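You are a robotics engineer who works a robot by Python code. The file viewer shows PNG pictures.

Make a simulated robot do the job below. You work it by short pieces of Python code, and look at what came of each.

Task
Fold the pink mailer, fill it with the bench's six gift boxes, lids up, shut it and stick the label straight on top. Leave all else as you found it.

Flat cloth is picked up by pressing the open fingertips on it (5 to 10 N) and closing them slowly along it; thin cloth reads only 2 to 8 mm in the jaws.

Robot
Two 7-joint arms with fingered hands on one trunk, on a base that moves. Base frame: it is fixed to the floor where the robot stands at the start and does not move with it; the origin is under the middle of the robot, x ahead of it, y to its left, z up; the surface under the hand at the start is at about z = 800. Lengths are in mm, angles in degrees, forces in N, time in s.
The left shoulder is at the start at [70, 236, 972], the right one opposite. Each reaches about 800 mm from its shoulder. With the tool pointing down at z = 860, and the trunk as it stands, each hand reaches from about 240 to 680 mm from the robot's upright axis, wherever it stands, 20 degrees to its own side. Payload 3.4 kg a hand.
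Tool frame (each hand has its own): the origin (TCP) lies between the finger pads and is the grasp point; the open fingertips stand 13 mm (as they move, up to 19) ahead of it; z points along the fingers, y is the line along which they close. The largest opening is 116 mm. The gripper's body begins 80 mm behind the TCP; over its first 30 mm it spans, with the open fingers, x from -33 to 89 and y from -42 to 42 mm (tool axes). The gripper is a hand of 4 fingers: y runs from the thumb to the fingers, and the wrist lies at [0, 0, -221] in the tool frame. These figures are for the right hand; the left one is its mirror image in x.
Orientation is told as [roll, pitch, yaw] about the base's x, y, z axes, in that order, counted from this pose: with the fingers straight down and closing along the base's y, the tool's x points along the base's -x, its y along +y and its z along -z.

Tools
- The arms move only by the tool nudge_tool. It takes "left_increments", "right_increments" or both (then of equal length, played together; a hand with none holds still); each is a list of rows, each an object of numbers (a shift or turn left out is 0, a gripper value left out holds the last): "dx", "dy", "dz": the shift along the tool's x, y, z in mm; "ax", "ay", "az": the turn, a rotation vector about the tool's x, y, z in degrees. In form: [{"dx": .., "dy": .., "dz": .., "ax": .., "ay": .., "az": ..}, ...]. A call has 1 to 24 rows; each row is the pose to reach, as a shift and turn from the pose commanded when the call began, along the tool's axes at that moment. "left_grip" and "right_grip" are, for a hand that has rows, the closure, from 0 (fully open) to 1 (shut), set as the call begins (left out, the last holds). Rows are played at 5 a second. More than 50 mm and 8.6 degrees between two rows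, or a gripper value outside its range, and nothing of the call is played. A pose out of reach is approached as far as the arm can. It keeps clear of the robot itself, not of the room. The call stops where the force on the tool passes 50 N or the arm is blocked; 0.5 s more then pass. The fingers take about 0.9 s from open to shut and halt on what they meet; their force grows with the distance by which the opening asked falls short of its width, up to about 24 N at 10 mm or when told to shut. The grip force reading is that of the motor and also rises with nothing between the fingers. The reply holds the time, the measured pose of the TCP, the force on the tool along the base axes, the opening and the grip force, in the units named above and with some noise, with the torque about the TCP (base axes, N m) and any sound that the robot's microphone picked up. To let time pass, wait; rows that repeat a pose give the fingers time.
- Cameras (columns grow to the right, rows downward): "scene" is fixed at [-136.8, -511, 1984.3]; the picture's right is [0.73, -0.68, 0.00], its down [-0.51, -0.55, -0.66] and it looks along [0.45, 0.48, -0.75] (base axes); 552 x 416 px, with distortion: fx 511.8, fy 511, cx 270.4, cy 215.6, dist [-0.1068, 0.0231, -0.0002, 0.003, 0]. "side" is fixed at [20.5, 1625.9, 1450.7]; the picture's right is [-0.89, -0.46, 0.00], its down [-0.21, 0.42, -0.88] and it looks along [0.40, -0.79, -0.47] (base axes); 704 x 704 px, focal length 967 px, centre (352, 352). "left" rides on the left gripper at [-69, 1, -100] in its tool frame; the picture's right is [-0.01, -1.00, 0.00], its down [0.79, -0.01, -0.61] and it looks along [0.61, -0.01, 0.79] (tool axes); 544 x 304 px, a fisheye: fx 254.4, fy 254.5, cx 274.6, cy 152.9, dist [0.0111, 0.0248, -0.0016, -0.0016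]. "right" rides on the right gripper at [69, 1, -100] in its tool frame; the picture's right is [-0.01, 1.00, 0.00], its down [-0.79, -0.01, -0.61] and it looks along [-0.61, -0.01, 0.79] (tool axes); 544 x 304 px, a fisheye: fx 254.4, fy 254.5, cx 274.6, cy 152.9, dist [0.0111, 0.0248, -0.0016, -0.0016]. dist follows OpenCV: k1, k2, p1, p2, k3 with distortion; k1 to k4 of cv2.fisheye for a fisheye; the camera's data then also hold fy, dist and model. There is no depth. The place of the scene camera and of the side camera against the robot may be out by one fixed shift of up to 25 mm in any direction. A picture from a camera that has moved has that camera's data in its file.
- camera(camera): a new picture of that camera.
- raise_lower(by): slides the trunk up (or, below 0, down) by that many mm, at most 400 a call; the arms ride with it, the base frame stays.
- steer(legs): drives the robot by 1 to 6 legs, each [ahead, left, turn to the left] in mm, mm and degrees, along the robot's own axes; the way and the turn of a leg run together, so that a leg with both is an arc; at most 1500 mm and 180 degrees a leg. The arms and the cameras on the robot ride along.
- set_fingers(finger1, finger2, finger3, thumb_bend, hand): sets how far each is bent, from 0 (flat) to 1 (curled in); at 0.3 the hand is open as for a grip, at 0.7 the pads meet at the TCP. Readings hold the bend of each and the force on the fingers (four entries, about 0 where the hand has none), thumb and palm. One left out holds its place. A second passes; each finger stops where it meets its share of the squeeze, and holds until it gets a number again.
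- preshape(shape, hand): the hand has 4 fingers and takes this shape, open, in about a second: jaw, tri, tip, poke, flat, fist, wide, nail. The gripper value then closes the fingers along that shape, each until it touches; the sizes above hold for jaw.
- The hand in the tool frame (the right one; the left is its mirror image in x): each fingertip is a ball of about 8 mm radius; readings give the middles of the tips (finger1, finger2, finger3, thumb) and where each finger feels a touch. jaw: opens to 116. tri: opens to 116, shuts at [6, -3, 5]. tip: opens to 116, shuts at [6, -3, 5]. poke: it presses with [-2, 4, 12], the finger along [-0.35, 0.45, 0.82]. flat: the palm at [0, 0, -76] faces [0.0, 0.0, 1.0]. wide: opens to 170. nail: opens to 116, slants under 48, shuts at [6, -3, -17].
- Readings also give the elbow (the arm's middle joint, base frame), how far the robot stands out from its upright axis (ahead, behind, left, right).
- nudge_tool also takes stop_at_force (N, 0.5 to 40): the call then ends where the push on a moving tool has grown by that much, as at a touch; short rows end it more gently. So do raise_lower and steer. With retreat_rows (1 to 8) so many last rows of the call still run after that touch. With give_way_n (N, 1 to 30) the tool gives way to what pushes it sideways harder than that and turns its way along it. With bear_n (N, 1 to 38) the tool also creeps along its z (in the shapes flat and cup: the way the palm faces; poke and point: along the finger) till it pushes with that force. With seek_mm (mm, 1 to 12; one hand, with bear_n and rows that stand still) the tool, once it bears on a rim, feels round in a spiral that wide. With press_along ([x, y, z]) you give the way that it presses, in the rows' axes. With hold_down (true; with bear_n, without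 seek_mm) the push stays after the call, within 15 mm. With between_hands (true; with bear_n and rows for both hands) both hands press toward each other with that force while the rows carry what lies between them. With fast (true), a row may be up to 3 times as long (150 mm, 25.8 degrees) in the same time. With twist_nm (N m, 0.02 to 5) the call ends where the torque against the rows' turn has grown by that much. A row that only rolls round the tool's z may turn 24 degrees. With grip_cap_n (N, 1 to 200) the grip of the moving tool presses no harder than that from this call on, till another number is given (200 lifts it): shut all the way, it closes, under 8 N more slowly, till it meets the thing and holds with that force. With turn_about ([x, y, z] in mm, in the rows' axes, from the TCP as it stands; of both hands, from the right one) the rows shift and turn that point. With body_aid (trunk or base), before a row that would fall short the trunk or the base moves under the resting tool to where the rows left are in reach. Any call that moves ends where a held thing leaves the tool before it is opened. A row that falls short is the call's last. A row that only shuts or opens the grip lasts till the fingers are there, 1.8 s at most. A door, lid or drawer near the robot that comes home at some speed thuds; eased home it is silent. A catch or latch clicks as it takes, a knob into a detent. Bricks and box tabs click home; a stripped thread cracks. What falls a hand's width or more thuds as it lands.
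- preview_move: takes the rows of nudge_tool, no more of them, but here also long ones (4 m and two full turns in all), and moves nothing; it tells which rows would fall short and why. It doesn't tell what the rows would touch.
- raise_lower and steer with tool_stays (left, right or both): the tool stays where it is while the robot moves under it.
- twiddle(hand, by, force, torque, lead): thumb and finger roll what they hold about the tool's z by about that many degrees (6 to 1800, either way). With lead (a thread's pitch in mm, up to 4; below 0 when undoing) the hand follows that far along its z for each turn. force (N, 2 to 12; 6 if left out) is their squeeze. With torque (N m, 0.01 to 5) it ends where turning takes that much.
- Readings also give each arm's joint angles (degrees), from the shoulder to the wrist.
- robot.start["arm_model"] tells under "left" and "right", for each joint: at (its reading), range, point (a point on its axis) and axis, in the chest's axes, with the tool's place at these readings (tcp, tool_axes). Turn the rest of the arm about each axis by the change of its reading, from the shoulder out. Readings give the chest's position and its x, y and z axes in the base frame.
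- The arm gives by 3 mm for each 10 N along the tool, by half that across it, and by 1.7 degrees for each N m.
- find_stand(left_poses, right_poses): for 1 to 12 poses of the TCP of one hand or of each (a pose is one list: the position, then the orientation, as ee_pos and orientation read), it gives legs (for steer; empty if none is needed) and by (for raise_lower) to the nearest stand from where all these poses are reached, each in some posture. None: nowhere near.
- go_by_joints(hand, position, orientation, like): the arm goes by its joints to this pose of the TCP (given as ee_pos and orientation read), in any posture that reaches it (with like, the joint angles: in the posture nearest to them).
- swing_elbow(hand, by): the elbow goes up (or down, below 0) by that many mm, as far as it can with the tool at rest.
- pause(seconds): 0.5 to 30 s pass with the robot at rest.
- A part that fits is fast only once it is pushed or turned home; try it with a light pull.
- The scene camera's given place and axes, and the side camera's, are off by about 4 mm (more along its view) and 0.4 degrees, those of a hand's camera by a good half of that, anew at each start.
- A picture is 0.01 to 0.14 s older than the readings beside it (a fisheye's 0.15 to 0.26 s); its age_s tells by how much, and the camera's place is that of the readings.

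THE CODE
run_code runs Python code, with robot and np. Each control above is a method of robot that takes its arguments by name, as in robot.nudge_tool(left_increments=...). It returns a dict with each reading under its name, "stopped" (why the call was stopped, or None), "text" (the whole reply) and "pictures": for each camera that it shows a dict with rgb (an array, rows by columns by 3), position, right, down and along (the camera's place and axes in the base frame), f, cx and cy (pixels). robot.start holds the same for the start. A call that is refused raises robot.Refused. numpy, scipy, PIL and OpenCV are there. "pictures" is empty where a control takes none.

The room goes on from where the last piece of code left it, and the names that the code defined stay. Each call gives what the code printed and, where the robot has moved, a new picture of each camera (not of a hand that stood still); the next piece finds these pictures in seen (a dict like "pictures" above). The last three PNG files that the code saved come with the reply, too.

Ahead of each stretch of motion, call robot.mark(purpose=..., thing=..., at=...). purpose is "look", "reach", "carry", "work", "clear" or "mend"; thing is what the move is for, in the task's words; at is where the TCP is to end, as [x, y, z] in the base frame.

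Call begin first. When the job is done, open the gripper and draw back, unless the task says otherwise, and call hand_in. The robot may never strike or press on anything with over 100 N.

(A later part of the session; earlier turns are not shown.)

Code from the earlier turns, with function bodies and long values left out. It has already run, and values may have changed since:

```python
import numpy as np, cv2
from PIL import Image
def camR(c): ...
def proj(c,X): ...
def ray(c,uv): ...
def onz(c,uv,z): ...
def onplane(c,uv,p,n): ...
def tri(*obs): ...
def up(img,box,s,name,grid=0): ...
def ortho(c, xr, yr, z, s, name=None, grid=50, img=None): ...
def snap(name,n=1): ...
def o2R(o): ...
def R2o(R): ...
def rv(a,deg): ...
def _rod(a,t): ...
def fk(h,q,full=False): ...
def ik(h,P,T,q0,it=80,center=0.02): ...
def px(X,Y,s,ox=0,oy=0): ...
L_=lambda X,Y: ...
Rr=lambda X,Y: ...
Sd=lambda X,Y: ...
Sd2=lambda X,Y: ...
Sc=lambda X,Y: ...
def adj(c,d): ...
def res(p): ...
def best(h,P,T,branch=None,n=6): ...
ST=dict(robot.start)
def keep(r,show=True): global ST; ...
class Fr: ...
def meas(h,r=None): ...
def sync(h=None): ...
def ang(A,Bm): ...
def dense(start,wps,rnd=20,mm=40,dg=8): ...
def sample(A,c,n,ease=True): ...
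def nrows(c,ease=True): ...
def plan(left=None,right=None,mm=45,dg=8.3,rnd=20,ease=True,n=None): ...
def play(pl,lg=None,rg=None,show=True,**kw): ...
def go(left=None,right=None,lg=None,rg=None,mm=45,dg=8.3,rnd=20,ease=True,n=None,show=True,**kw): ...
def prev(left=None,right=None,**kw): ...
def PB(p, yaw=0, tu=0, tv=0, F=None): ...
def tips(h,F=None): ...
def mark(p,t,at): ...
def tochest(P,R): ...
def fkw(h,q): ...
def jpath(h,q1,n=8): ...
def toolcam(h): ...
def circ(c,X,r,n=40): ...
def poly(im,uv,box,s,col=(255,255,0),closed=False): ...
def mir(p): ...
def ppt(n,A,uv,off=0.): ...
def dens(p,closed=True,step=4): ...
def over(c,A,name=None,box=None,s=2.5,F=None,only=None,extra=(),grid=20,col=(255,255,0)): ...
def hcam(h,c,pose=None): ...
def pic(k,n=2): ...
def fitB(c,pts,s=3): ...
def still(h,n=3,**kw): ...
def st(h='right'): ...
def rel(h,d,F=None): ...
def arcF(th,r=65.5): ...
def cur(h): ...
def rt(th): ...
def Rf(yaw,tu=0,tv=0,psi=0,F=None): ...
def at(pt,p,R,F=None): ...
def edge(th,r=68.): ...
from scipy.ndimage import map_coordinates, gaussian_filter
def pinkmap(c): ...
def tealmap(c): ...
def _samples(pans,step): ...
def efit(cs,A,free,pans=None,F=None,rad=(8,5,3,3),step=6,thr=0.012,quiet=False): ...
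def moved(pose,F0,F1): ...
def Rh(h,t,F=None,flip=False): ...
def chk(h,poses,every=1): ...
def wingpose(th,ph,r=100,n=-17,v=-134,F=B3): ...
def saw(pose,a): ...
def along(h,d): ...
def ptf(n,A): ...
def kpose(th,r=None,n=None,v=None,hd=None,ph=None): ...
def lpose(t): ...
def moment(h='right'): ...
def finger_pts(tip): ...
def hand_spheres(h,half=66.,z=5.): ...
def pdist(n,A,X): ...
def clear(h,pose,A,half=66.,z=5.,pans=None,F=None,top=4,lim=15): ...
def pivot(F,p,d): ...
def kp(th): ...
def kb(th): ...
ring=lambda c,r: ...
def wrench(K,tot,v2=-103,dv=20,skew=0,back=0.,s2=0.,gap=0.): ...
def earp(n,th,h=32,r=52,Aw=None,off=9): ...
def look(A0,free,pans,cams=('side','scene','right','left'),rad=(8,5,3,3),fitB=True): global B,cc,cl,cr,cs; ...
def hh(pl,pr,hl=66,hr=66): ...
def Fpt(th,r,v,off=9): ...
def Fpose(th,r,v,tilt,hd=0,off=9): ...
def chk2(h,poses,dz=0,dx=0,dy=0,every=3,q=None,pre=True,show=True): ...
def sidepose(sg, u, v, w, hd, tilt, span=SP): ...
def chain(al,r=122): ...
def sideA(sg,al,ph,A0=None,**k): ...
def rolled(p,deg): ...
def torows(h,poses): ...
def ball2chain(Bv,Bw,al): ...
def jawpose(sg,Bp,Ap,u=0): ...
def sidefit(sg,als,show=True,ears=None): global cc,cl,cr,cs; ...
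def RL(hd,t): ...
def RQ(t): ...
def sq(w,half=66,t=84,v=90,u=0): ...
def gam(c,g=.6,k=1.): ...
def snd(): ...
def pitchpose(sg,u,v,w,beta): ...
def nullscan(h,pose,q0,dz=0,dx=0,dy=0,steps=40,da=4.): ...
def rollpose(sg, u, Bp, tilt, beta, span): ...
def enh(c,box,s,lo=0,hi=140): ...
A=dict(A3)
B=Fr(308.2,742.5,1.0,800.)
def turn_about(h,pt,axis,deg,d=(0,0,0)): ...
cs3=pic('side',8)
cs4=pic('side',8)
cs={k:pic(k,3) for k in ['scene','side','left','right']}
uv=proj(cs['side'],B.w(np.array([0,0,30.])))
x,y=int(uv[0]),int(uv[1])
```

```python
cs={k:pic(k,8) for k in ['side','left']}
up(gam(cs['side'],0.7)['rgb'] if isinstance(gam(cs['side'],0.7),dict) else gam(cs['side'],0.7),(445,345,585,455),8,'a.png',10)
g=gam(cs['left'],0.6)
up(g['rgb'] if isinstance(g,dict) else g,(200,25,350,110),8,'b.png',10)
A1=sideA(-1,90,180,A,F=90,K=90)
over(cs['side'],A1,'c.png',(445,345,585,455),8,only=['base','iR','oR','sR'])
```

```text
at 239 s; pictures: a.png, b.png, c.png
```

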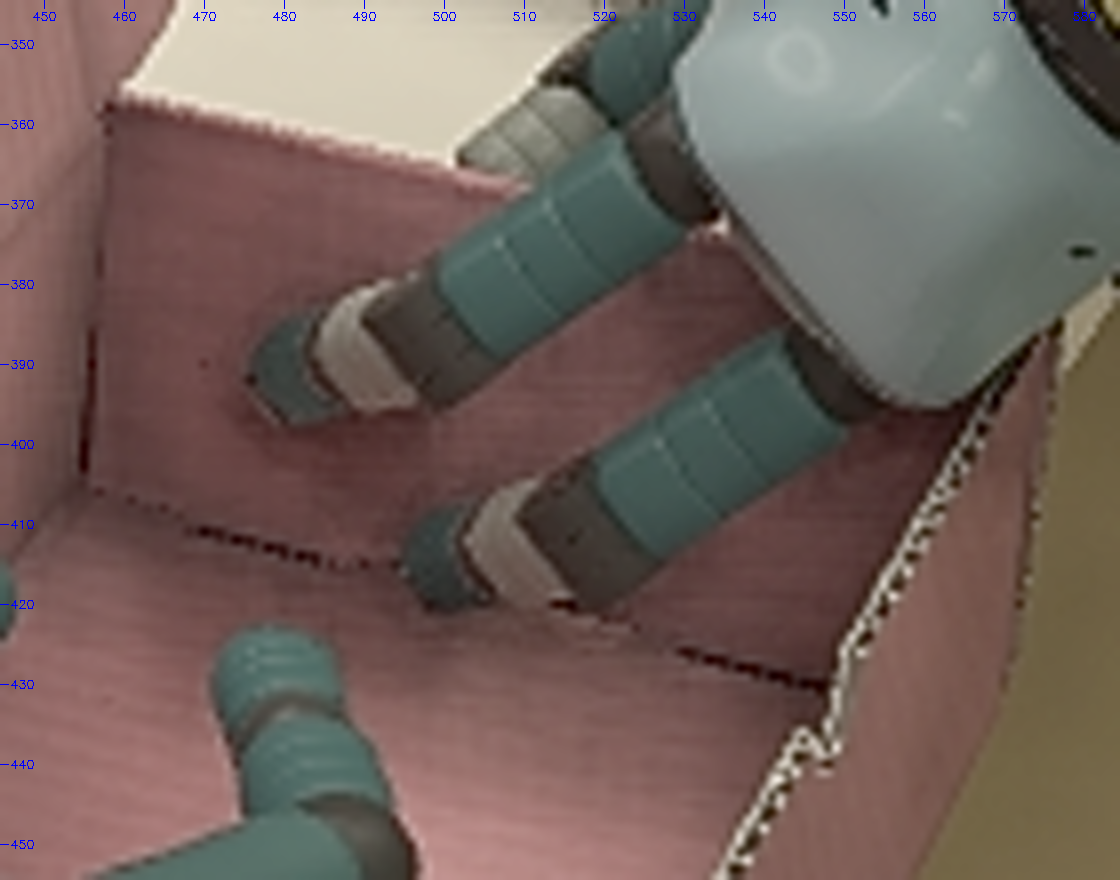

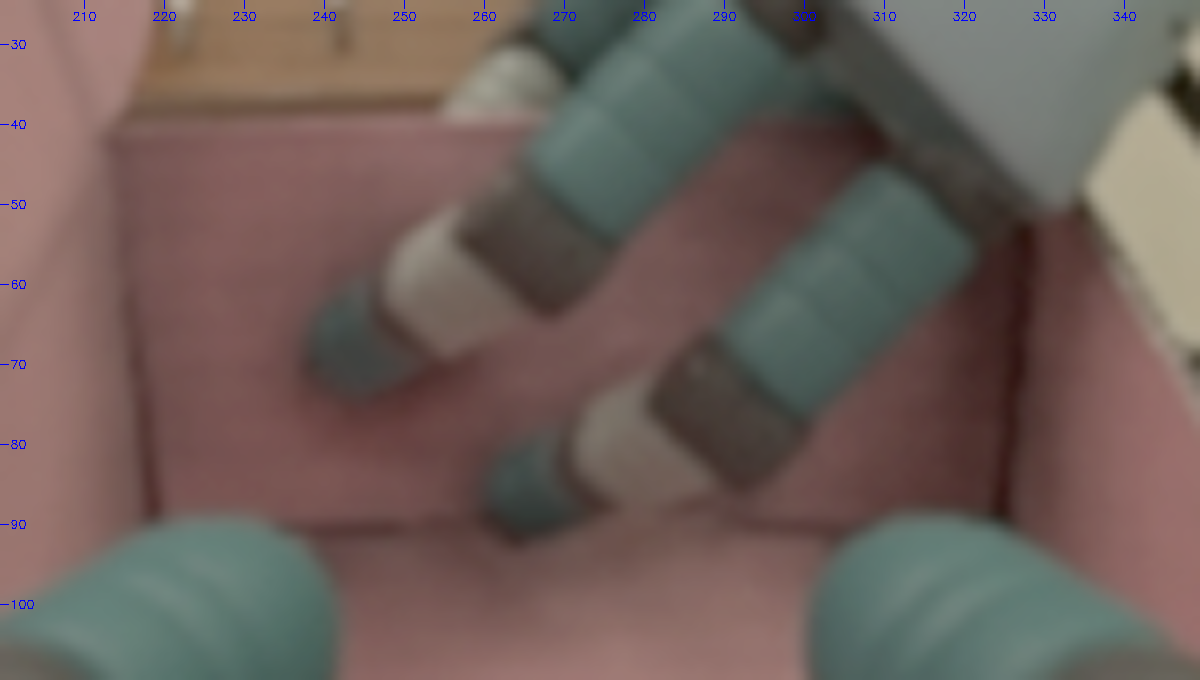

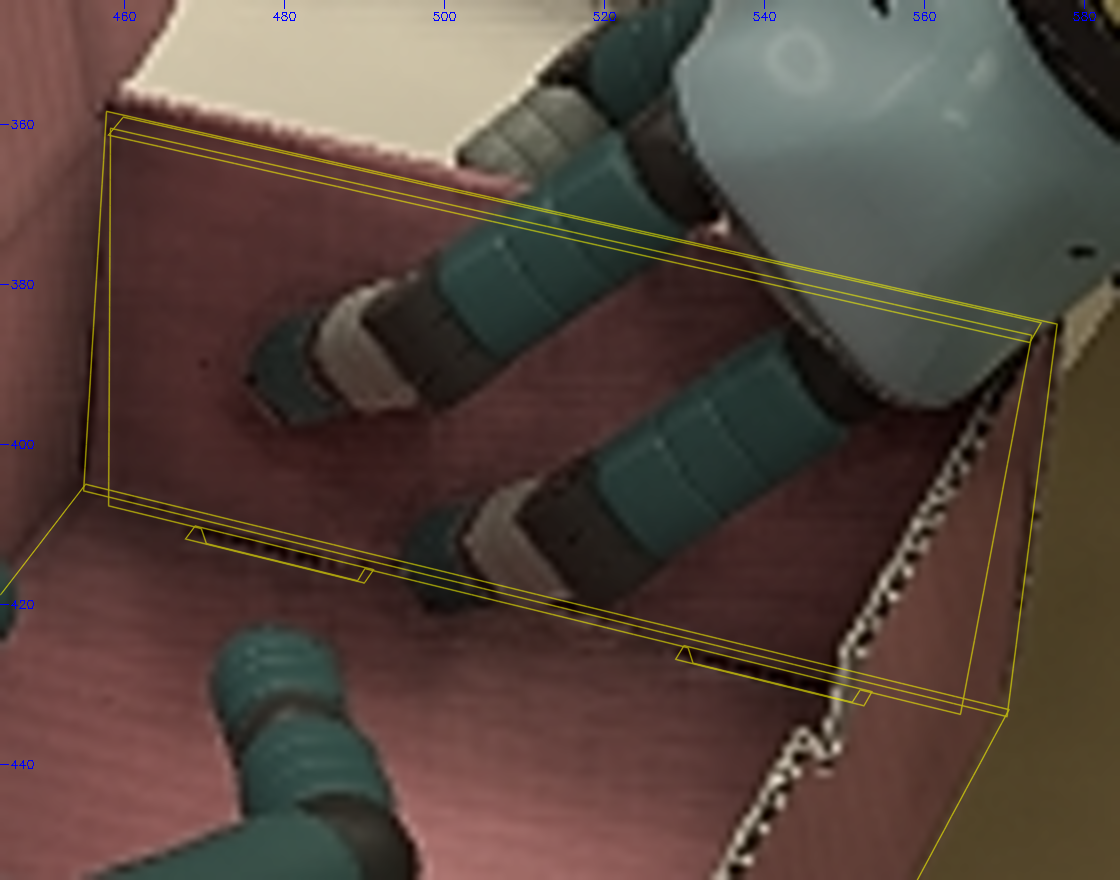

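```python
r=still('right',4,rg=1.0,grip_cap_n=200); snd(); st('right'); print(ST['right_fingertips'],ST['right_touch'],ST['right_torque'])
```

```text
t=240.0 stop=None
  l pos [306.1, 835.7, 888.5] ori [7.2, -83.4, -96.9] F [-2.8, 0.6, 16.1] w 27.3 gf 0.0
  r pos [327.2, 634.0, 830.1] ori [0.2, -45.4, 1.0] F [3.5, 0.1, 26.8] w 16.2 gf 23.5
   sounds: []
   right tcp [  17.1 -108.8   30.1] cmd [  20.5 -111.5   20.5] F [ 3.5  0.  26.8] ff [18.3, 19.8, 20.3, 0.1, 18.1, 27.4] 
   tips [[6.2, -103.7, 14.9], [33.3, -103.9, 41.3], [31.5, -122.1, 42.5], [5.4, -123.4, 15.7]]
[[18.5, 5.1, 2.9], [-19.4, 4.9, 3.7], [-19.0, -13.3, 1.5], [18.5, -14.6, 1.7]] [[19.2, 0.0, 3.1], [-18.4, 0.2, 3.8], [-18.4, -9.7, 2.5], [17.8, -8.4, 1.4]] [-0.12, 2.3, -0.06]
at 240 s; pictures: scene, right, side
```

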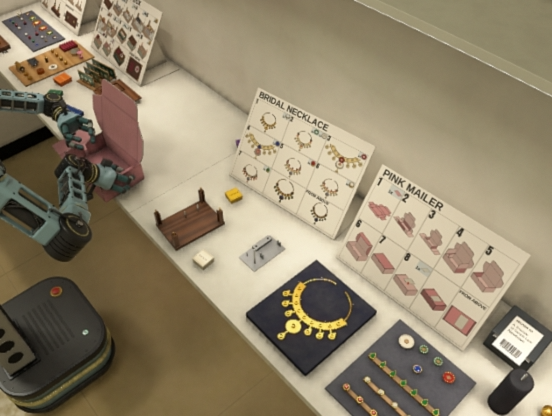

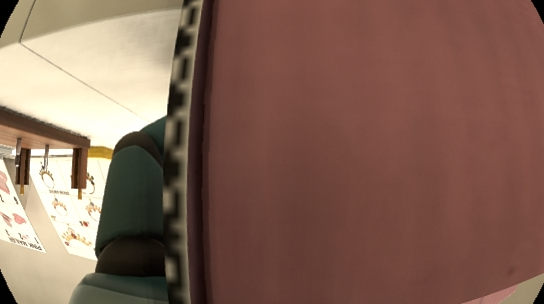

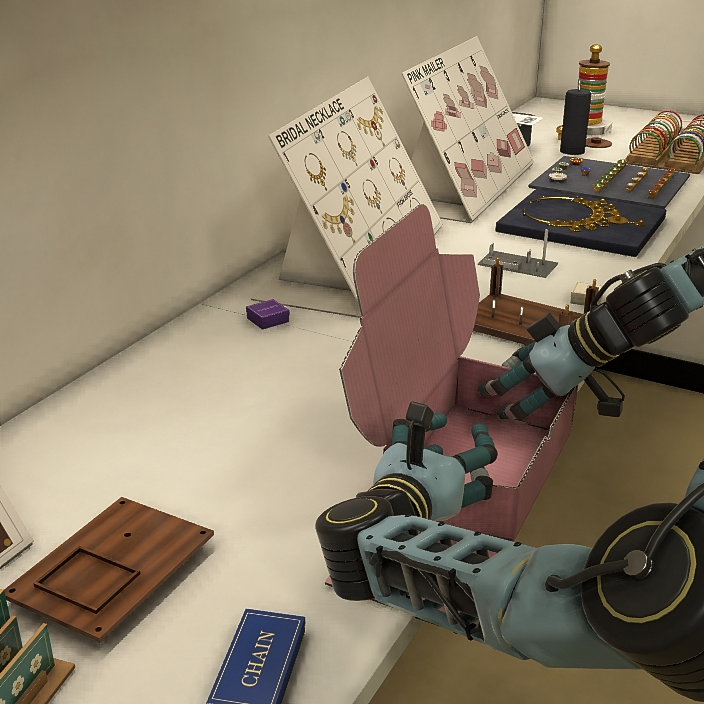

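```python
cs0=cs
cs={k:pic(k,10) for k in ['side','left']}
def G(c,g):
    x=gam(c,g); return x['rgb'] if isinstance(x,dict) else x
up(G(cs['side'],0.7),(445,345,585,455),8,'a.png',10)
up(G(cs['left'],0.6),(200,25,350,110),8,'b.png',10)
print(ST['text'])
```

```text
t: 240.0
left_ee_pos: [306.1, 835.7, 888.5]
left_orientation: [7.2, -83.4, -96.9]
left_force: [-2.8, 0.6, 16.1]
left_mean force: [-1.99, -0.25, 15.74]
left_torque: [0.38, -0.15, 0.06]
left_gripper_width: 27.3
left_finger_force: 0.0
left_shape: jaw
left_bend: [0.61, 0.6, 0.61, 0.61]
left_finger forces: [0.0, 10.9, 4.7, 0.1, 0.0, 0.0]
left_fingertips: [[-19.2, 22.2, 3.7], [18.7, 22.1, 5.4], [19.2, -22.2, 5.2], [-18.7, -22.1, 4.6]]
left_touch: [-, [24.6, 36.0, -19.0], [25.8, -36.5, -20.4], -]
left_joint angles: [24.8, 41.1, -50.0, 74.6, 142.3, -63.5, -21.2]
left_elbow: [48.7, 1154.4, 1038.6]
right_ee_pos: [327.2, 634.0, 830.1]
right_orientation: [0.2, -45.4, 1.0]
right_force: [3.5, 0.1, 26.8]
right_mean force: [3.39, 0.17, 25.49]
right_torque: [-0.12, 2.3, -0.06]
right_gripper_width: 16.2
right_finger_force: 23.5
right_shape: jaw
right_bend: [0.72, 0.71, 0.67, 0.63]
right_finger forces: [18.3, 19.8, 20.3, 0.1, 18.1, 27.4]
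right_fingertips: [[18.5, 5.1, 2.9], [-19.4, 4.9, 3.7], [-19.0, -13.3, 1.5], [18.5, -14.6, 1.7]]
right_touch: [[19.2, 0.0, 3.1], [-18.4, 0.2, 3.8], [-18.4, -9.7, 2.5], [17.8, -8.4, 1.4]]
right_joint angles: [27.2, 40.2, -71.0, 113.4, -5.6, -68.5, -14.0]
right_elbow: [34.2, 365.1, 1034.4]
right joints allow a turn about the tool's z of: [200.0, -220.0]
trunk travel left (down, up): [-739.0, 201.0]
robot x, y, heading: [-141.3, 759.0, -1.3]
stands out: [503.0, 263.0, 475.0, 460.0]
chest position: [-142.3, 759.8, 1232.3]
chest axes: [[0.9998, -0.0215, 0.0019], [0.0215, 0.9998, -0.0008], [-0.0019, 0.0008, 1.0]]
at 240 s; pictures: a.png, b.png
```

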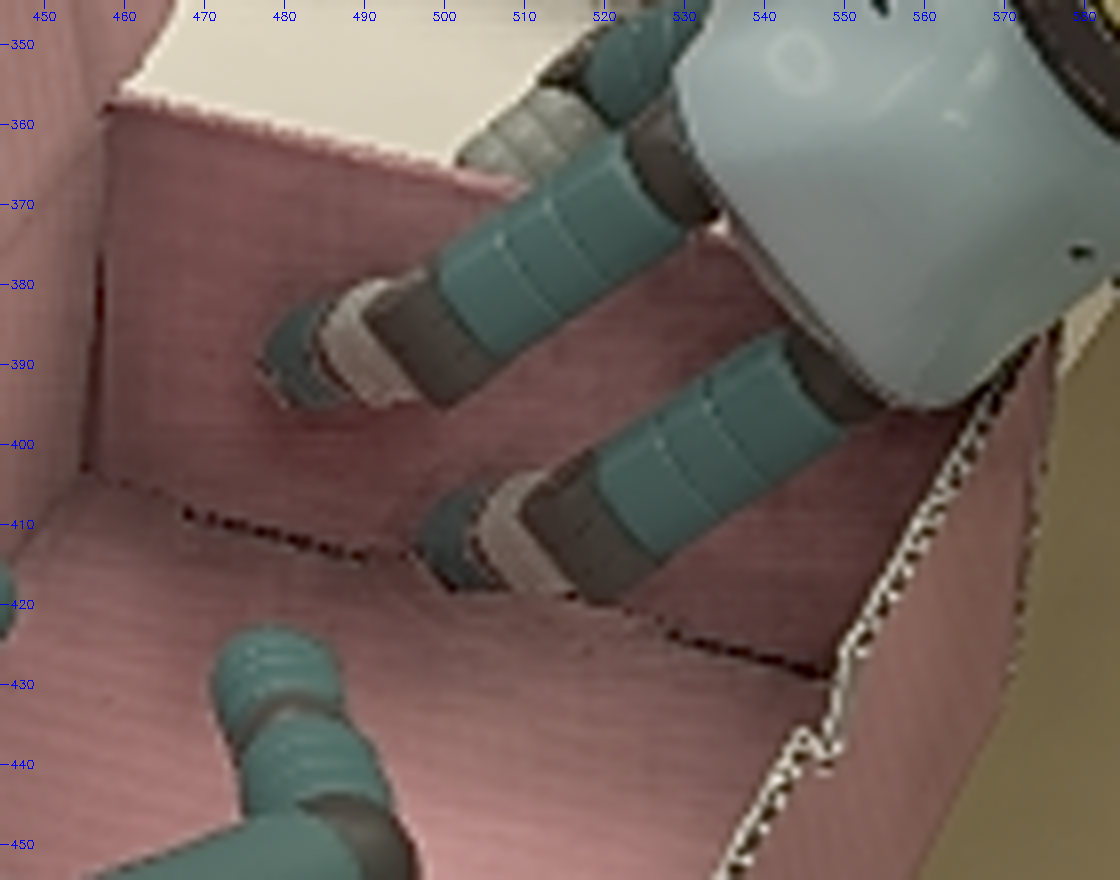

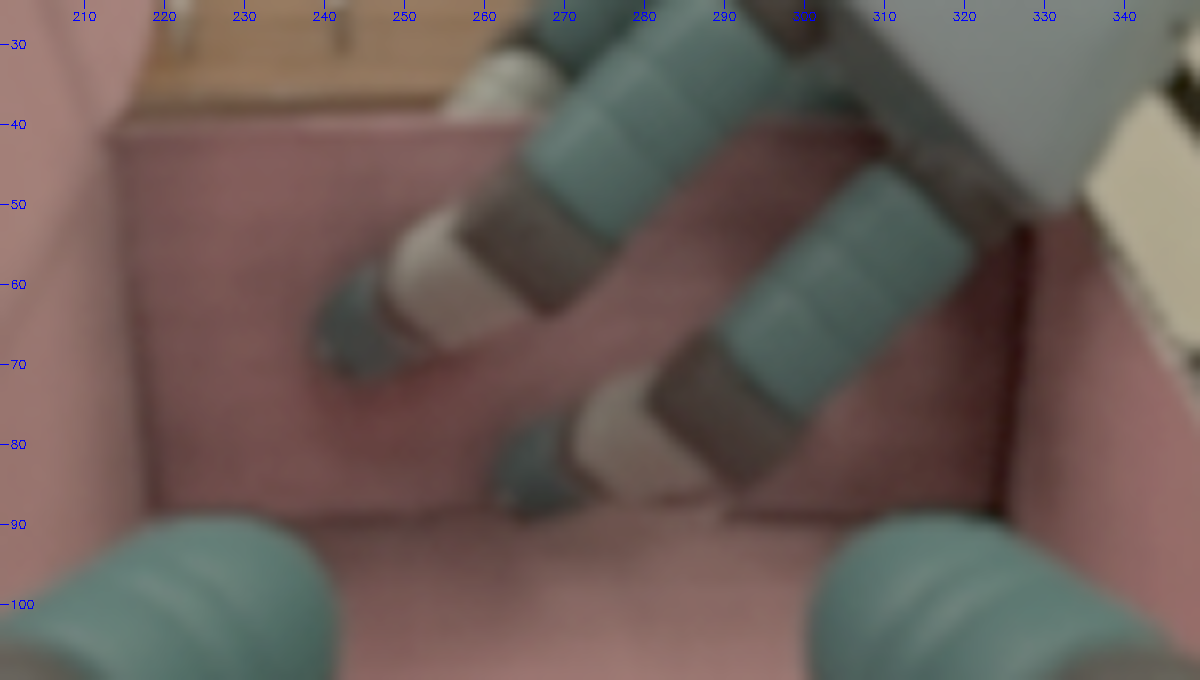

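```python
Lp=[rel('left',[0,0,-d]) for d in (0.7,1.4,2,2,2,2,2)]
Rp=[rel('right',np.array([3.8,0,-5.8])*s) for s in (0,0.1,0.35,0.6,0.85,1,1)]
r=play({'left':Lp,'right':Rp},rg=1.0,grip_cap_n=5); snd(); st('right'); st('left'); print(ST['right_fingertips'],ST['right_touch'],ST['right_torque'])
```

```text
t=242.0 stop=None
  l pos [307.1, 836.0, 886.3] ori [5.6, -83.4, -95.3] F [-0.2, 0.1, 17.5] w 27.0 gf 0.0
  r pos [327.1, 634.9, 829.1] ori [0.3, -45.2, 1.3] F [-2.5, -0.4, 37.7] w 16.2 gf 4.8
   sounds: []
   right tcp [  17.  -107.9   29.1] cmd [  24.3 -111.5   14.7] F [-2.5 -0.4 37.7] ff [2.6, 3.6, 4.0, 0.0, 1.5, 34.2] 
   tips [[5.0, -102.0, 14.1], [32.8, -103.0, 40.3], [33.7, -123.9, 39.7], [6.4, -124.8, 14.4]]
   left tcp [ 0.5 93.5 86.3] cmd [ 0.6 94.5 79.2] F [-0.2  0.1 17.5] ff [0.0, 8.6, 9.4, 0.0, 0.0, 0.0] 
   tips [[22.4, 87.4, 105.2], [22.5, 91.2, 66.3], [-20.4, 91.3, 66.4], [-21.9, 87.1, 104.1]]
[[19.1, 6.0, 2.1], [-19.1, 4.8, 3.4], [-19.2, -16.1, 4.2], [18.0, -16.8, 2.7]] [[19.1, -0.7, 3.0], [-18.8, -0.6, 3.4], [-18.9, -10.0, 4.1], [18.6, -10.5, 2.7]] [-0.12, 2.74, 0.01]
at 242 s; pictures: scene, side
```

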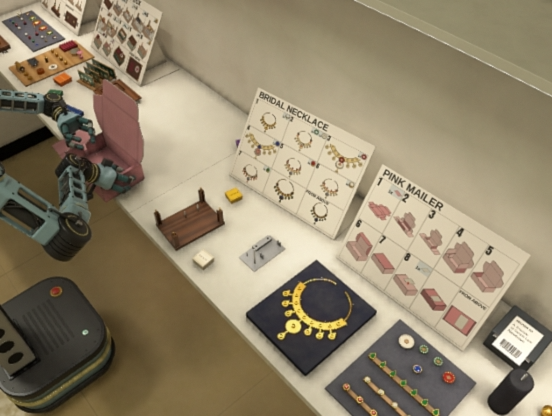

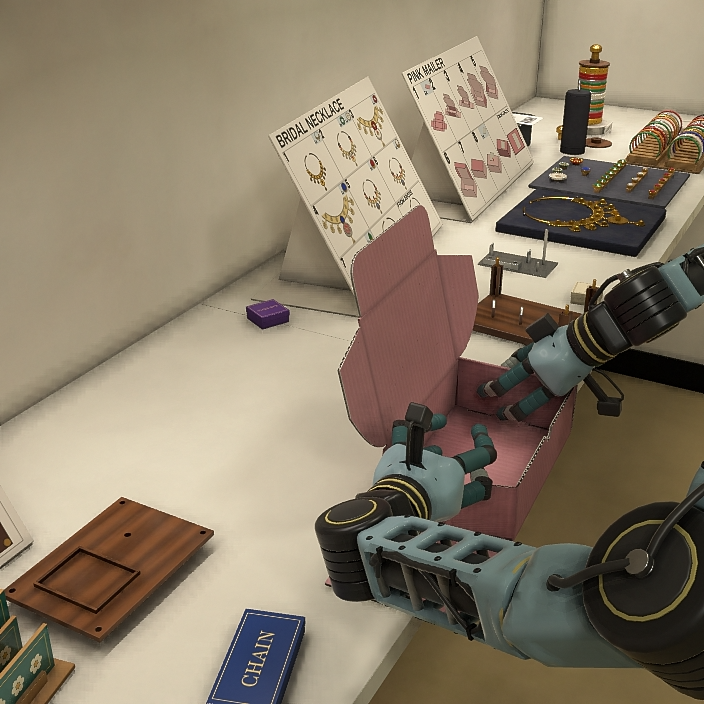

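```python
cs1=cs
cs={k:pic(k,10) for k in ['side','left','right','scene']}
up(G(cs['side'],0.7),(445,345,585,455),8,'a.png',10)
up(G(cs['left'],0.6),(200,25,350,110),8,'b.png',10)
uv=proj(cs['scene'],B.w(np.array([0,-110,35.])));print(uv)
x,y=int(uv[0]),int(uv[1])
up(G(cs['scene'],0.7),(x-50,y-45,x+50,y+45),11,'c.png',10)
```

```text
[121.59657743 181.98796333]
at 242 s; pictures: a.png, b.png, c.png
```

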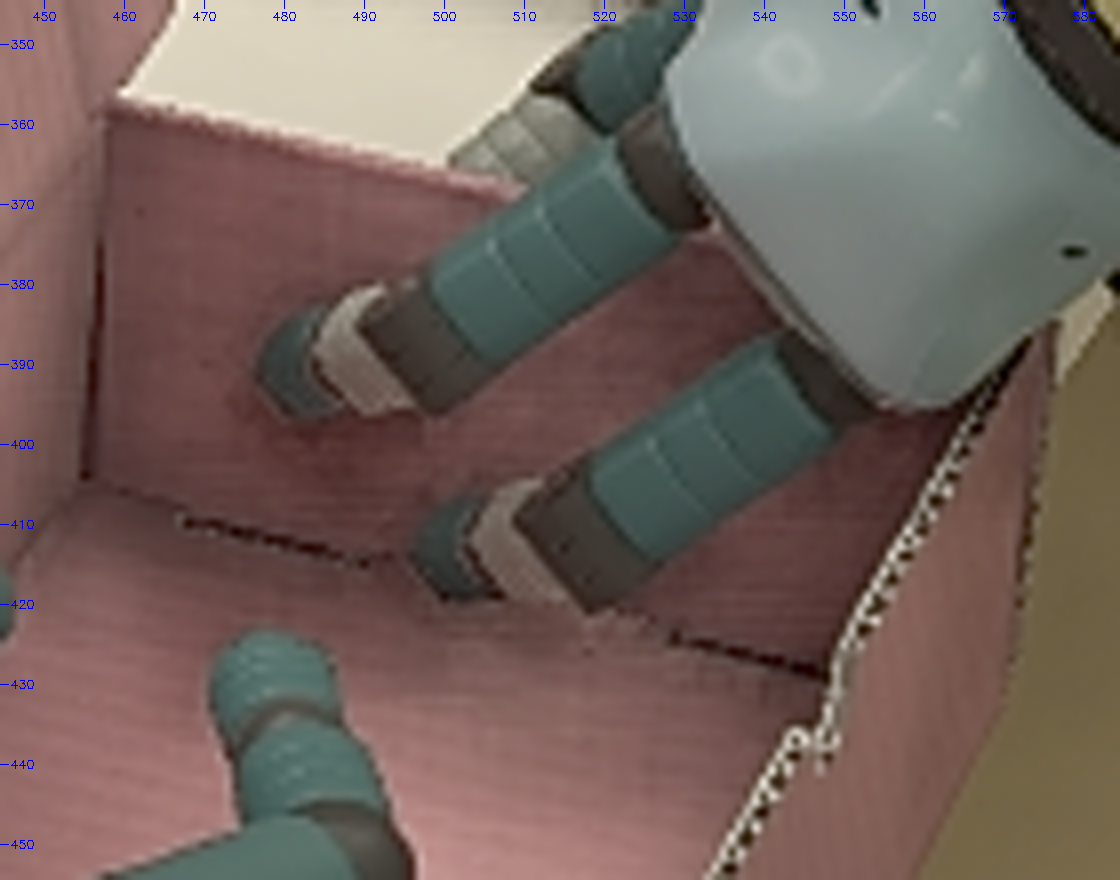

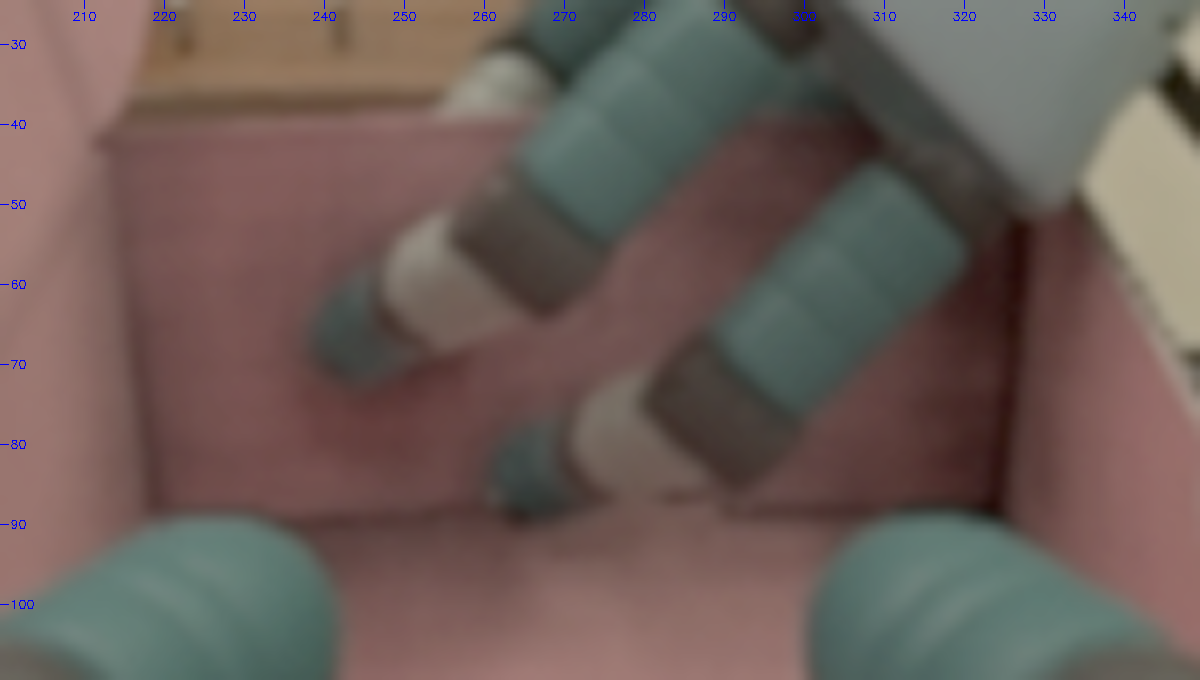

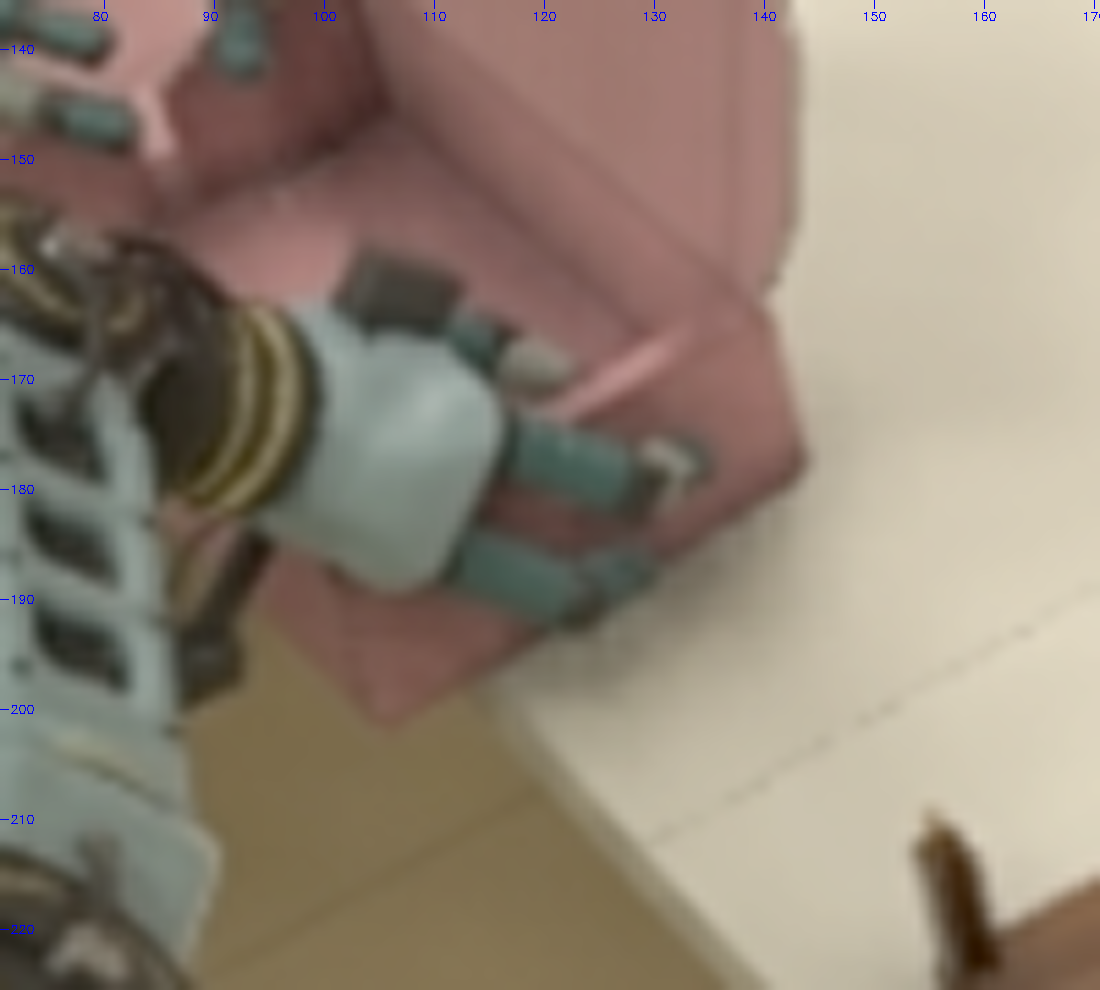

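```python
import matplotlib
matplotlib.use('Agg')
import matplotlib.pyplot as plt
from scipy.ndimage import map_coordinates
def prof(c,us,v,ws):
    U,W=np.meshgrid(us,ws); X=B.w(np.stack([U,np.full_like(U,v),W],-1).reshape(-1,3)); uv=proj(c,X)
    im=c['rgb'].astype(np.float32).mean(2)
    return map_coordinates(im,[uv[:,1],uv[:,0]],order=1).reshape(U.shape)
ws=np.arange(-10,14,.25)
fig,ax=plt.subplots(2,3,figsize=(15,9))
for C,l in ((cs0,'before'),(cs1,'hard'),(cs,'now')):
    ax[0,0].plot(ws,prof(C['side'],np.arange(30,50,.5),-108,ws).mean(1),label=l)
    ax[0,1].plot(ws,prof(C['side'],np.arange(57,67,.5),-108,ws).mean(1),label=l)
    ax[0,2].plot(ws,prof(C['side'],np.arange(-46,-29,.5),-108,ws).mean(1),label=l)
    w2=np.arange(60,84,.25)
    ax[1,0].plot(w2,prof(C['side'],np.arange(30,66,.5),-108,w2).mean(1),label=l)
    us=np.arange(-60,72,.5)
    p=prof(C['side'],us,-108,np.arange(-4,7,.25)); ax[1,1].plot(us,gaussian_filter(p.mean(0),3),label=l)
    ax[1,2].plot(w2,prof(C['left'],np.arange(30,66,.5),-108,w2).mean(1),label=l)
for a,t in zip(ax.ravel(),['back tab','back no tab','front tab','top side','along u','top left cam']): a.set_title(t); a.grid(); a.legend()
plt.savefig('a.png',dpi=75)
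```

```text
Traceback (most recent call last):
  File "code145", line 2, in <module>
    import matplotlib
ModuleNotFoundError: No module named 'matplotlib'
at 242 s; pictures: none, as the robot has not moved
```

```python
from scipy.ndimage import map_coordinates
def prof(c,us,v,ws):
    U,W=np.meshgrid(us,ws); X=B.w(np.stack([U,np.full_like(U,v),W],-1).reshape(-1,3)); uv=proj(c,X)
    im=c['rgb'].astype(np.float32).mean(2)
    return map_coordinates(im,[uv[:,1],uv[:,0]],order=1).reshape(U.shape)
def plot(curves,title,W=420,H=340,step=2):
    im=np.full((H,W,3),255,np.uint8); xs=np.concatenate([c[0] for c in curves]); ys=np.concatenate([c[1] for c in curves])
    fx=lambda x:20+(x-xs.min())/(np.ptp(xs))*(W-30); fy=lambda y:H-25-(y-ys.min())/(np.ptp(ys)+1e-9)*(H-50)
    for x in np.arange(np.ceil(xs.min()/step)*step,xs.max(),step):
        cv2.line(im,(int(fx(x)),20),(int(fx(x)),H-20),(220,220,220),1); cv2.putText(im,'%g'%x,(int(fx(x))-8,H-6),0,.35,(0,0,0),1)
    for (x,y),col in zip(curves,[(255,0,0),(0,160,0),(0,0,255),(200,0,200),(0,0,0)]):
        cv2.polylines(im,[np.int32(np.c_[fx(x),fy(y)]*16)],False,col,1,cv2.LINE_AA,4)
    cv2.putText(im,title+' %.0f..%.0f'%(ys.min(),ys.max()),(5,14),0,.45,(0,0,0),1); return im
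ws=np.arange(-10,14,.25); w2=np.arange(60,84,.25); us=np.arange(-60,72,.5); Cs=(cs0,cs1,cs)
ims=[plot([(ws,prof(C['side'],np.arange(30,50,.5),-108,ws).mean(1)) for C in Cs],'back tab'),
plot([(ws,prof(C['side'],np.arange(57,67,.5),-108,ws).mean(1)) for C in Cs],'back no tab'),
plot([(ws,prof(C['side'],np.arange(-46,-29,.5),-108,ws).mean(1)) for C in Cs],'front tab'),
plot([(w2,prof(C['side'],np.arange(30,66,.5),-108,w2).mean(1)) for C in Cs],'top side'),
plot([(us,gaussian_filter(prof(C['side'],us,-108,np.arange(-2,7,.25)).mean(0),3)) for C in Cs],'along u',step=10),
plot([(w2,prof(C['left'],np.arange(30,66,.5),-108,w2).mean(1)) for C in Cs],'top left')]
Image.fromarray(np.vstack([np.hstack(ims[:3]),np.hstack(ims[3:])])).save('a.png')
```

```text
at 242 s; pictures: a.png
```

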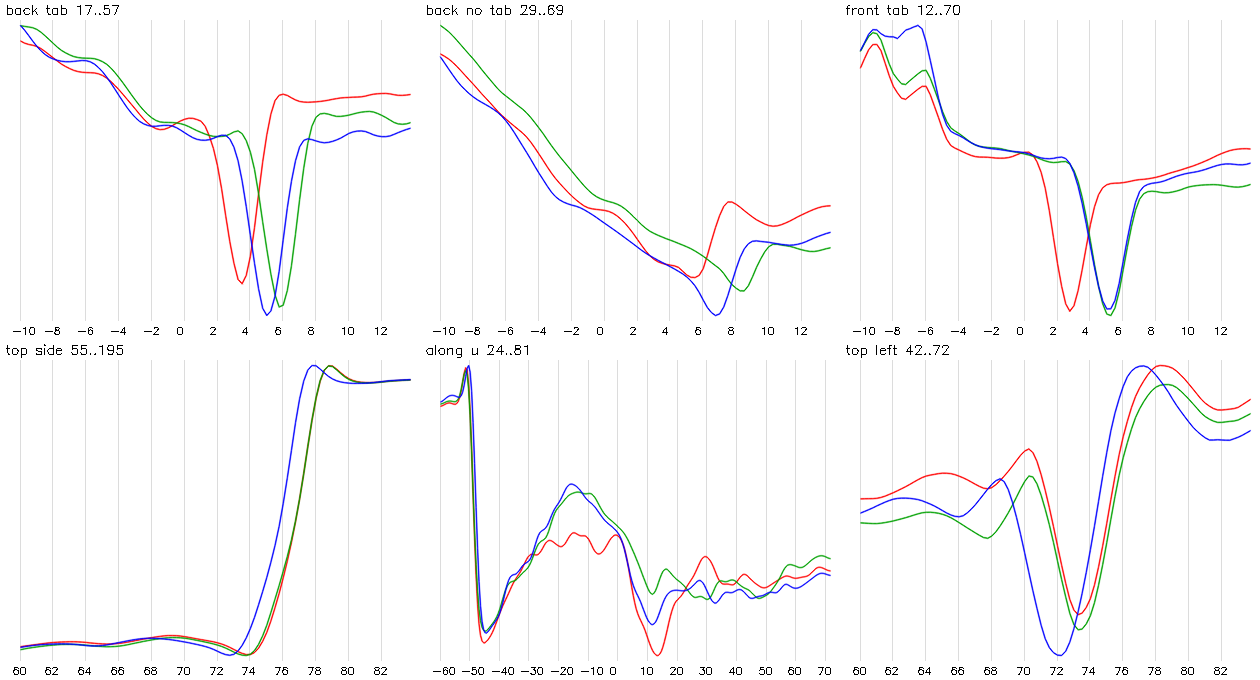

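```python
r=robot.camera(camera='side'); print(r.keys()); print(r['text'][:600])
T=tips('right')
print(T); uv=proj(cs['side'],B.w(T)); print(uv)
im=up(G(cs['side'],0.7),(460,370,540,430),14,None,10)
for p in uv[:2]:
    c=((p-[460,370]+.5)*14); d=np.linalg.norm(B.w(T[0])-cs['side']['position'])
    cv2.circle(im,(int(c[0]),int(c[1])),int(8*967/d*14),(255,255,0),1)
Image.fromarray(im).save('a.png')
up(G(cs['right'],0.7),(100,0,544,304),2.6,'b.png',20)
```

```text
dict_keys(['stopped', 'text', 'taken', 'pictures'])
taken
[[   5.  -102.    14.1]
 [  32.8 -103.    40.3]
 [  33.7 -123.9   39.7]
 [   6.4 -124.8   14.4]]
[[504.7982942  414.62531083]
 [484.93525872 390.71876617]
 [489.78759346 383.39792706]
 [509.50989047 405.54689256]]
at 242 s; pictures: a.png, b.png
```

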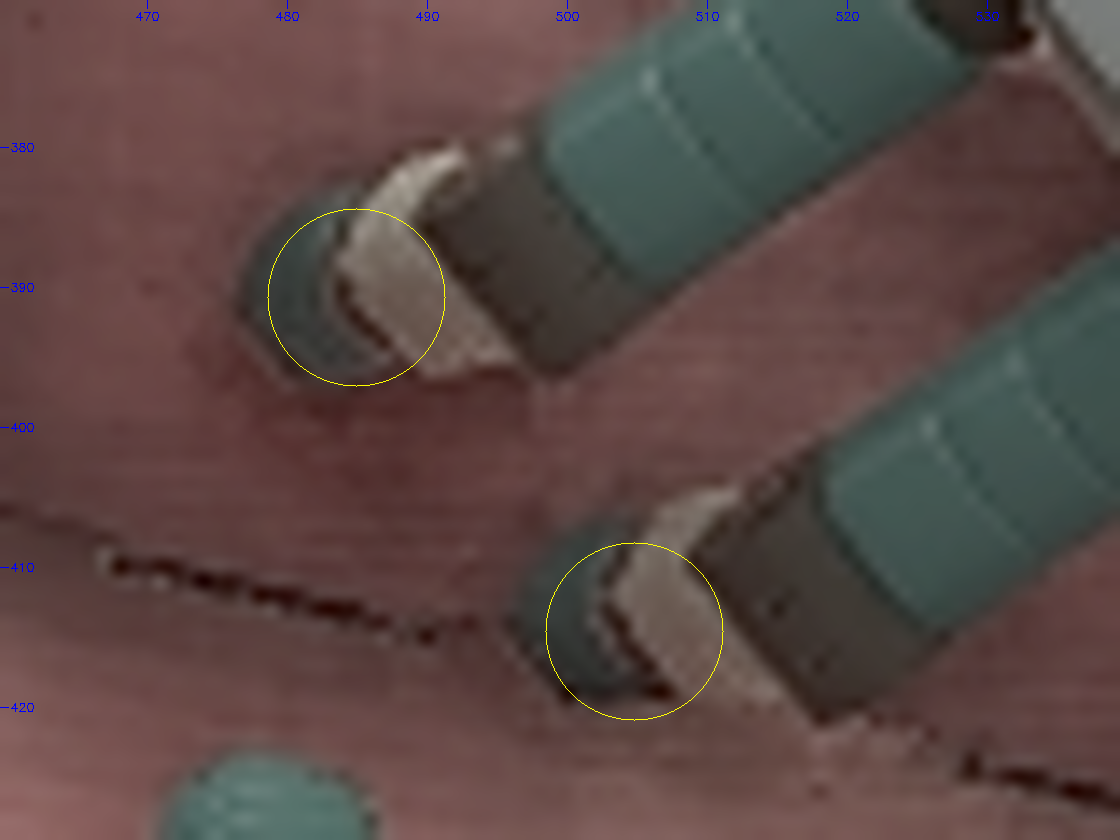

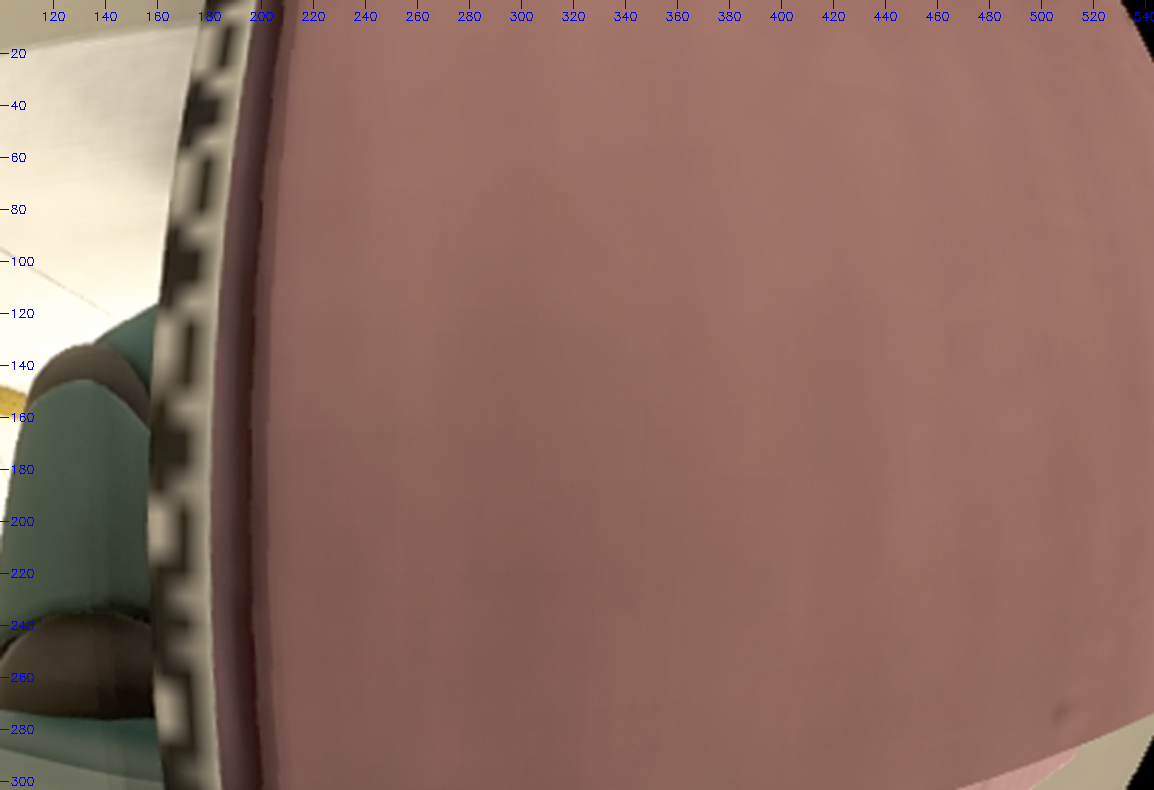

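```python
def shift(a,b,box):
    x0,y0,x1,y1=box; f=lambda c:cv2.GaussianBlur(c['rgb'][y0:y1,x0:x1].astype(np.float32).mean(2),(0,0),.6)
    w=np.eye(2,3,dtype=np.float32)
    cc,w=cv2.findTransformECC(f(a),f(b),w,cv2.MOTION_TRANSLATION,(3,200,1e-6),None,1); return w[:,2].round(2),round(cc,3)
for nm,box in dict(notch=(530,425,560,455),Fleft=(500,470,530,495),lidcorner=(445,340,475,365),topF=(562,380,585,400),botF=(555,455,585,480)).items():
    try: print(nm,shift(cs0['side'],cs1['side'],box),shift(cs1['side'],cs['side'],box))
    except Exception as e: print(nm,'x')
ims=[up(G(C['side'],0.6),(452,396,502,424),20,None,5) for C in Cs]
Image.fromarray(np.vstack(ims)).save('a.png')
ims=[up(G(C['side'],0.6),(506,412,556,440),20,None,5) for C in Cs]
Image.fromarray(np.vstack(ims)).save('b.png')
```

```text
notch (array([ 0.03, -0.15], dtype=float32), 0.959) (array([-0.6 , -0.39], dtype=float32), 0.925)
Fleft (array([-0.09, -0.06], dtype=float32), 0.996) (array([-0.68, -0.37], dtype=float32), 0.913)
lidcorner (array([0.05, 0.05], dtype=float32), 0.999) (array([-0.47,  0.6 ], dtype=float32), 0.978)
topF (array([0.01, 0.19], dtype=float32), 0.992) (array([-0.61,  0.21], dtype=float32), 0.959)
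botF x
at 242 s; pictures: a.png, b.png
```

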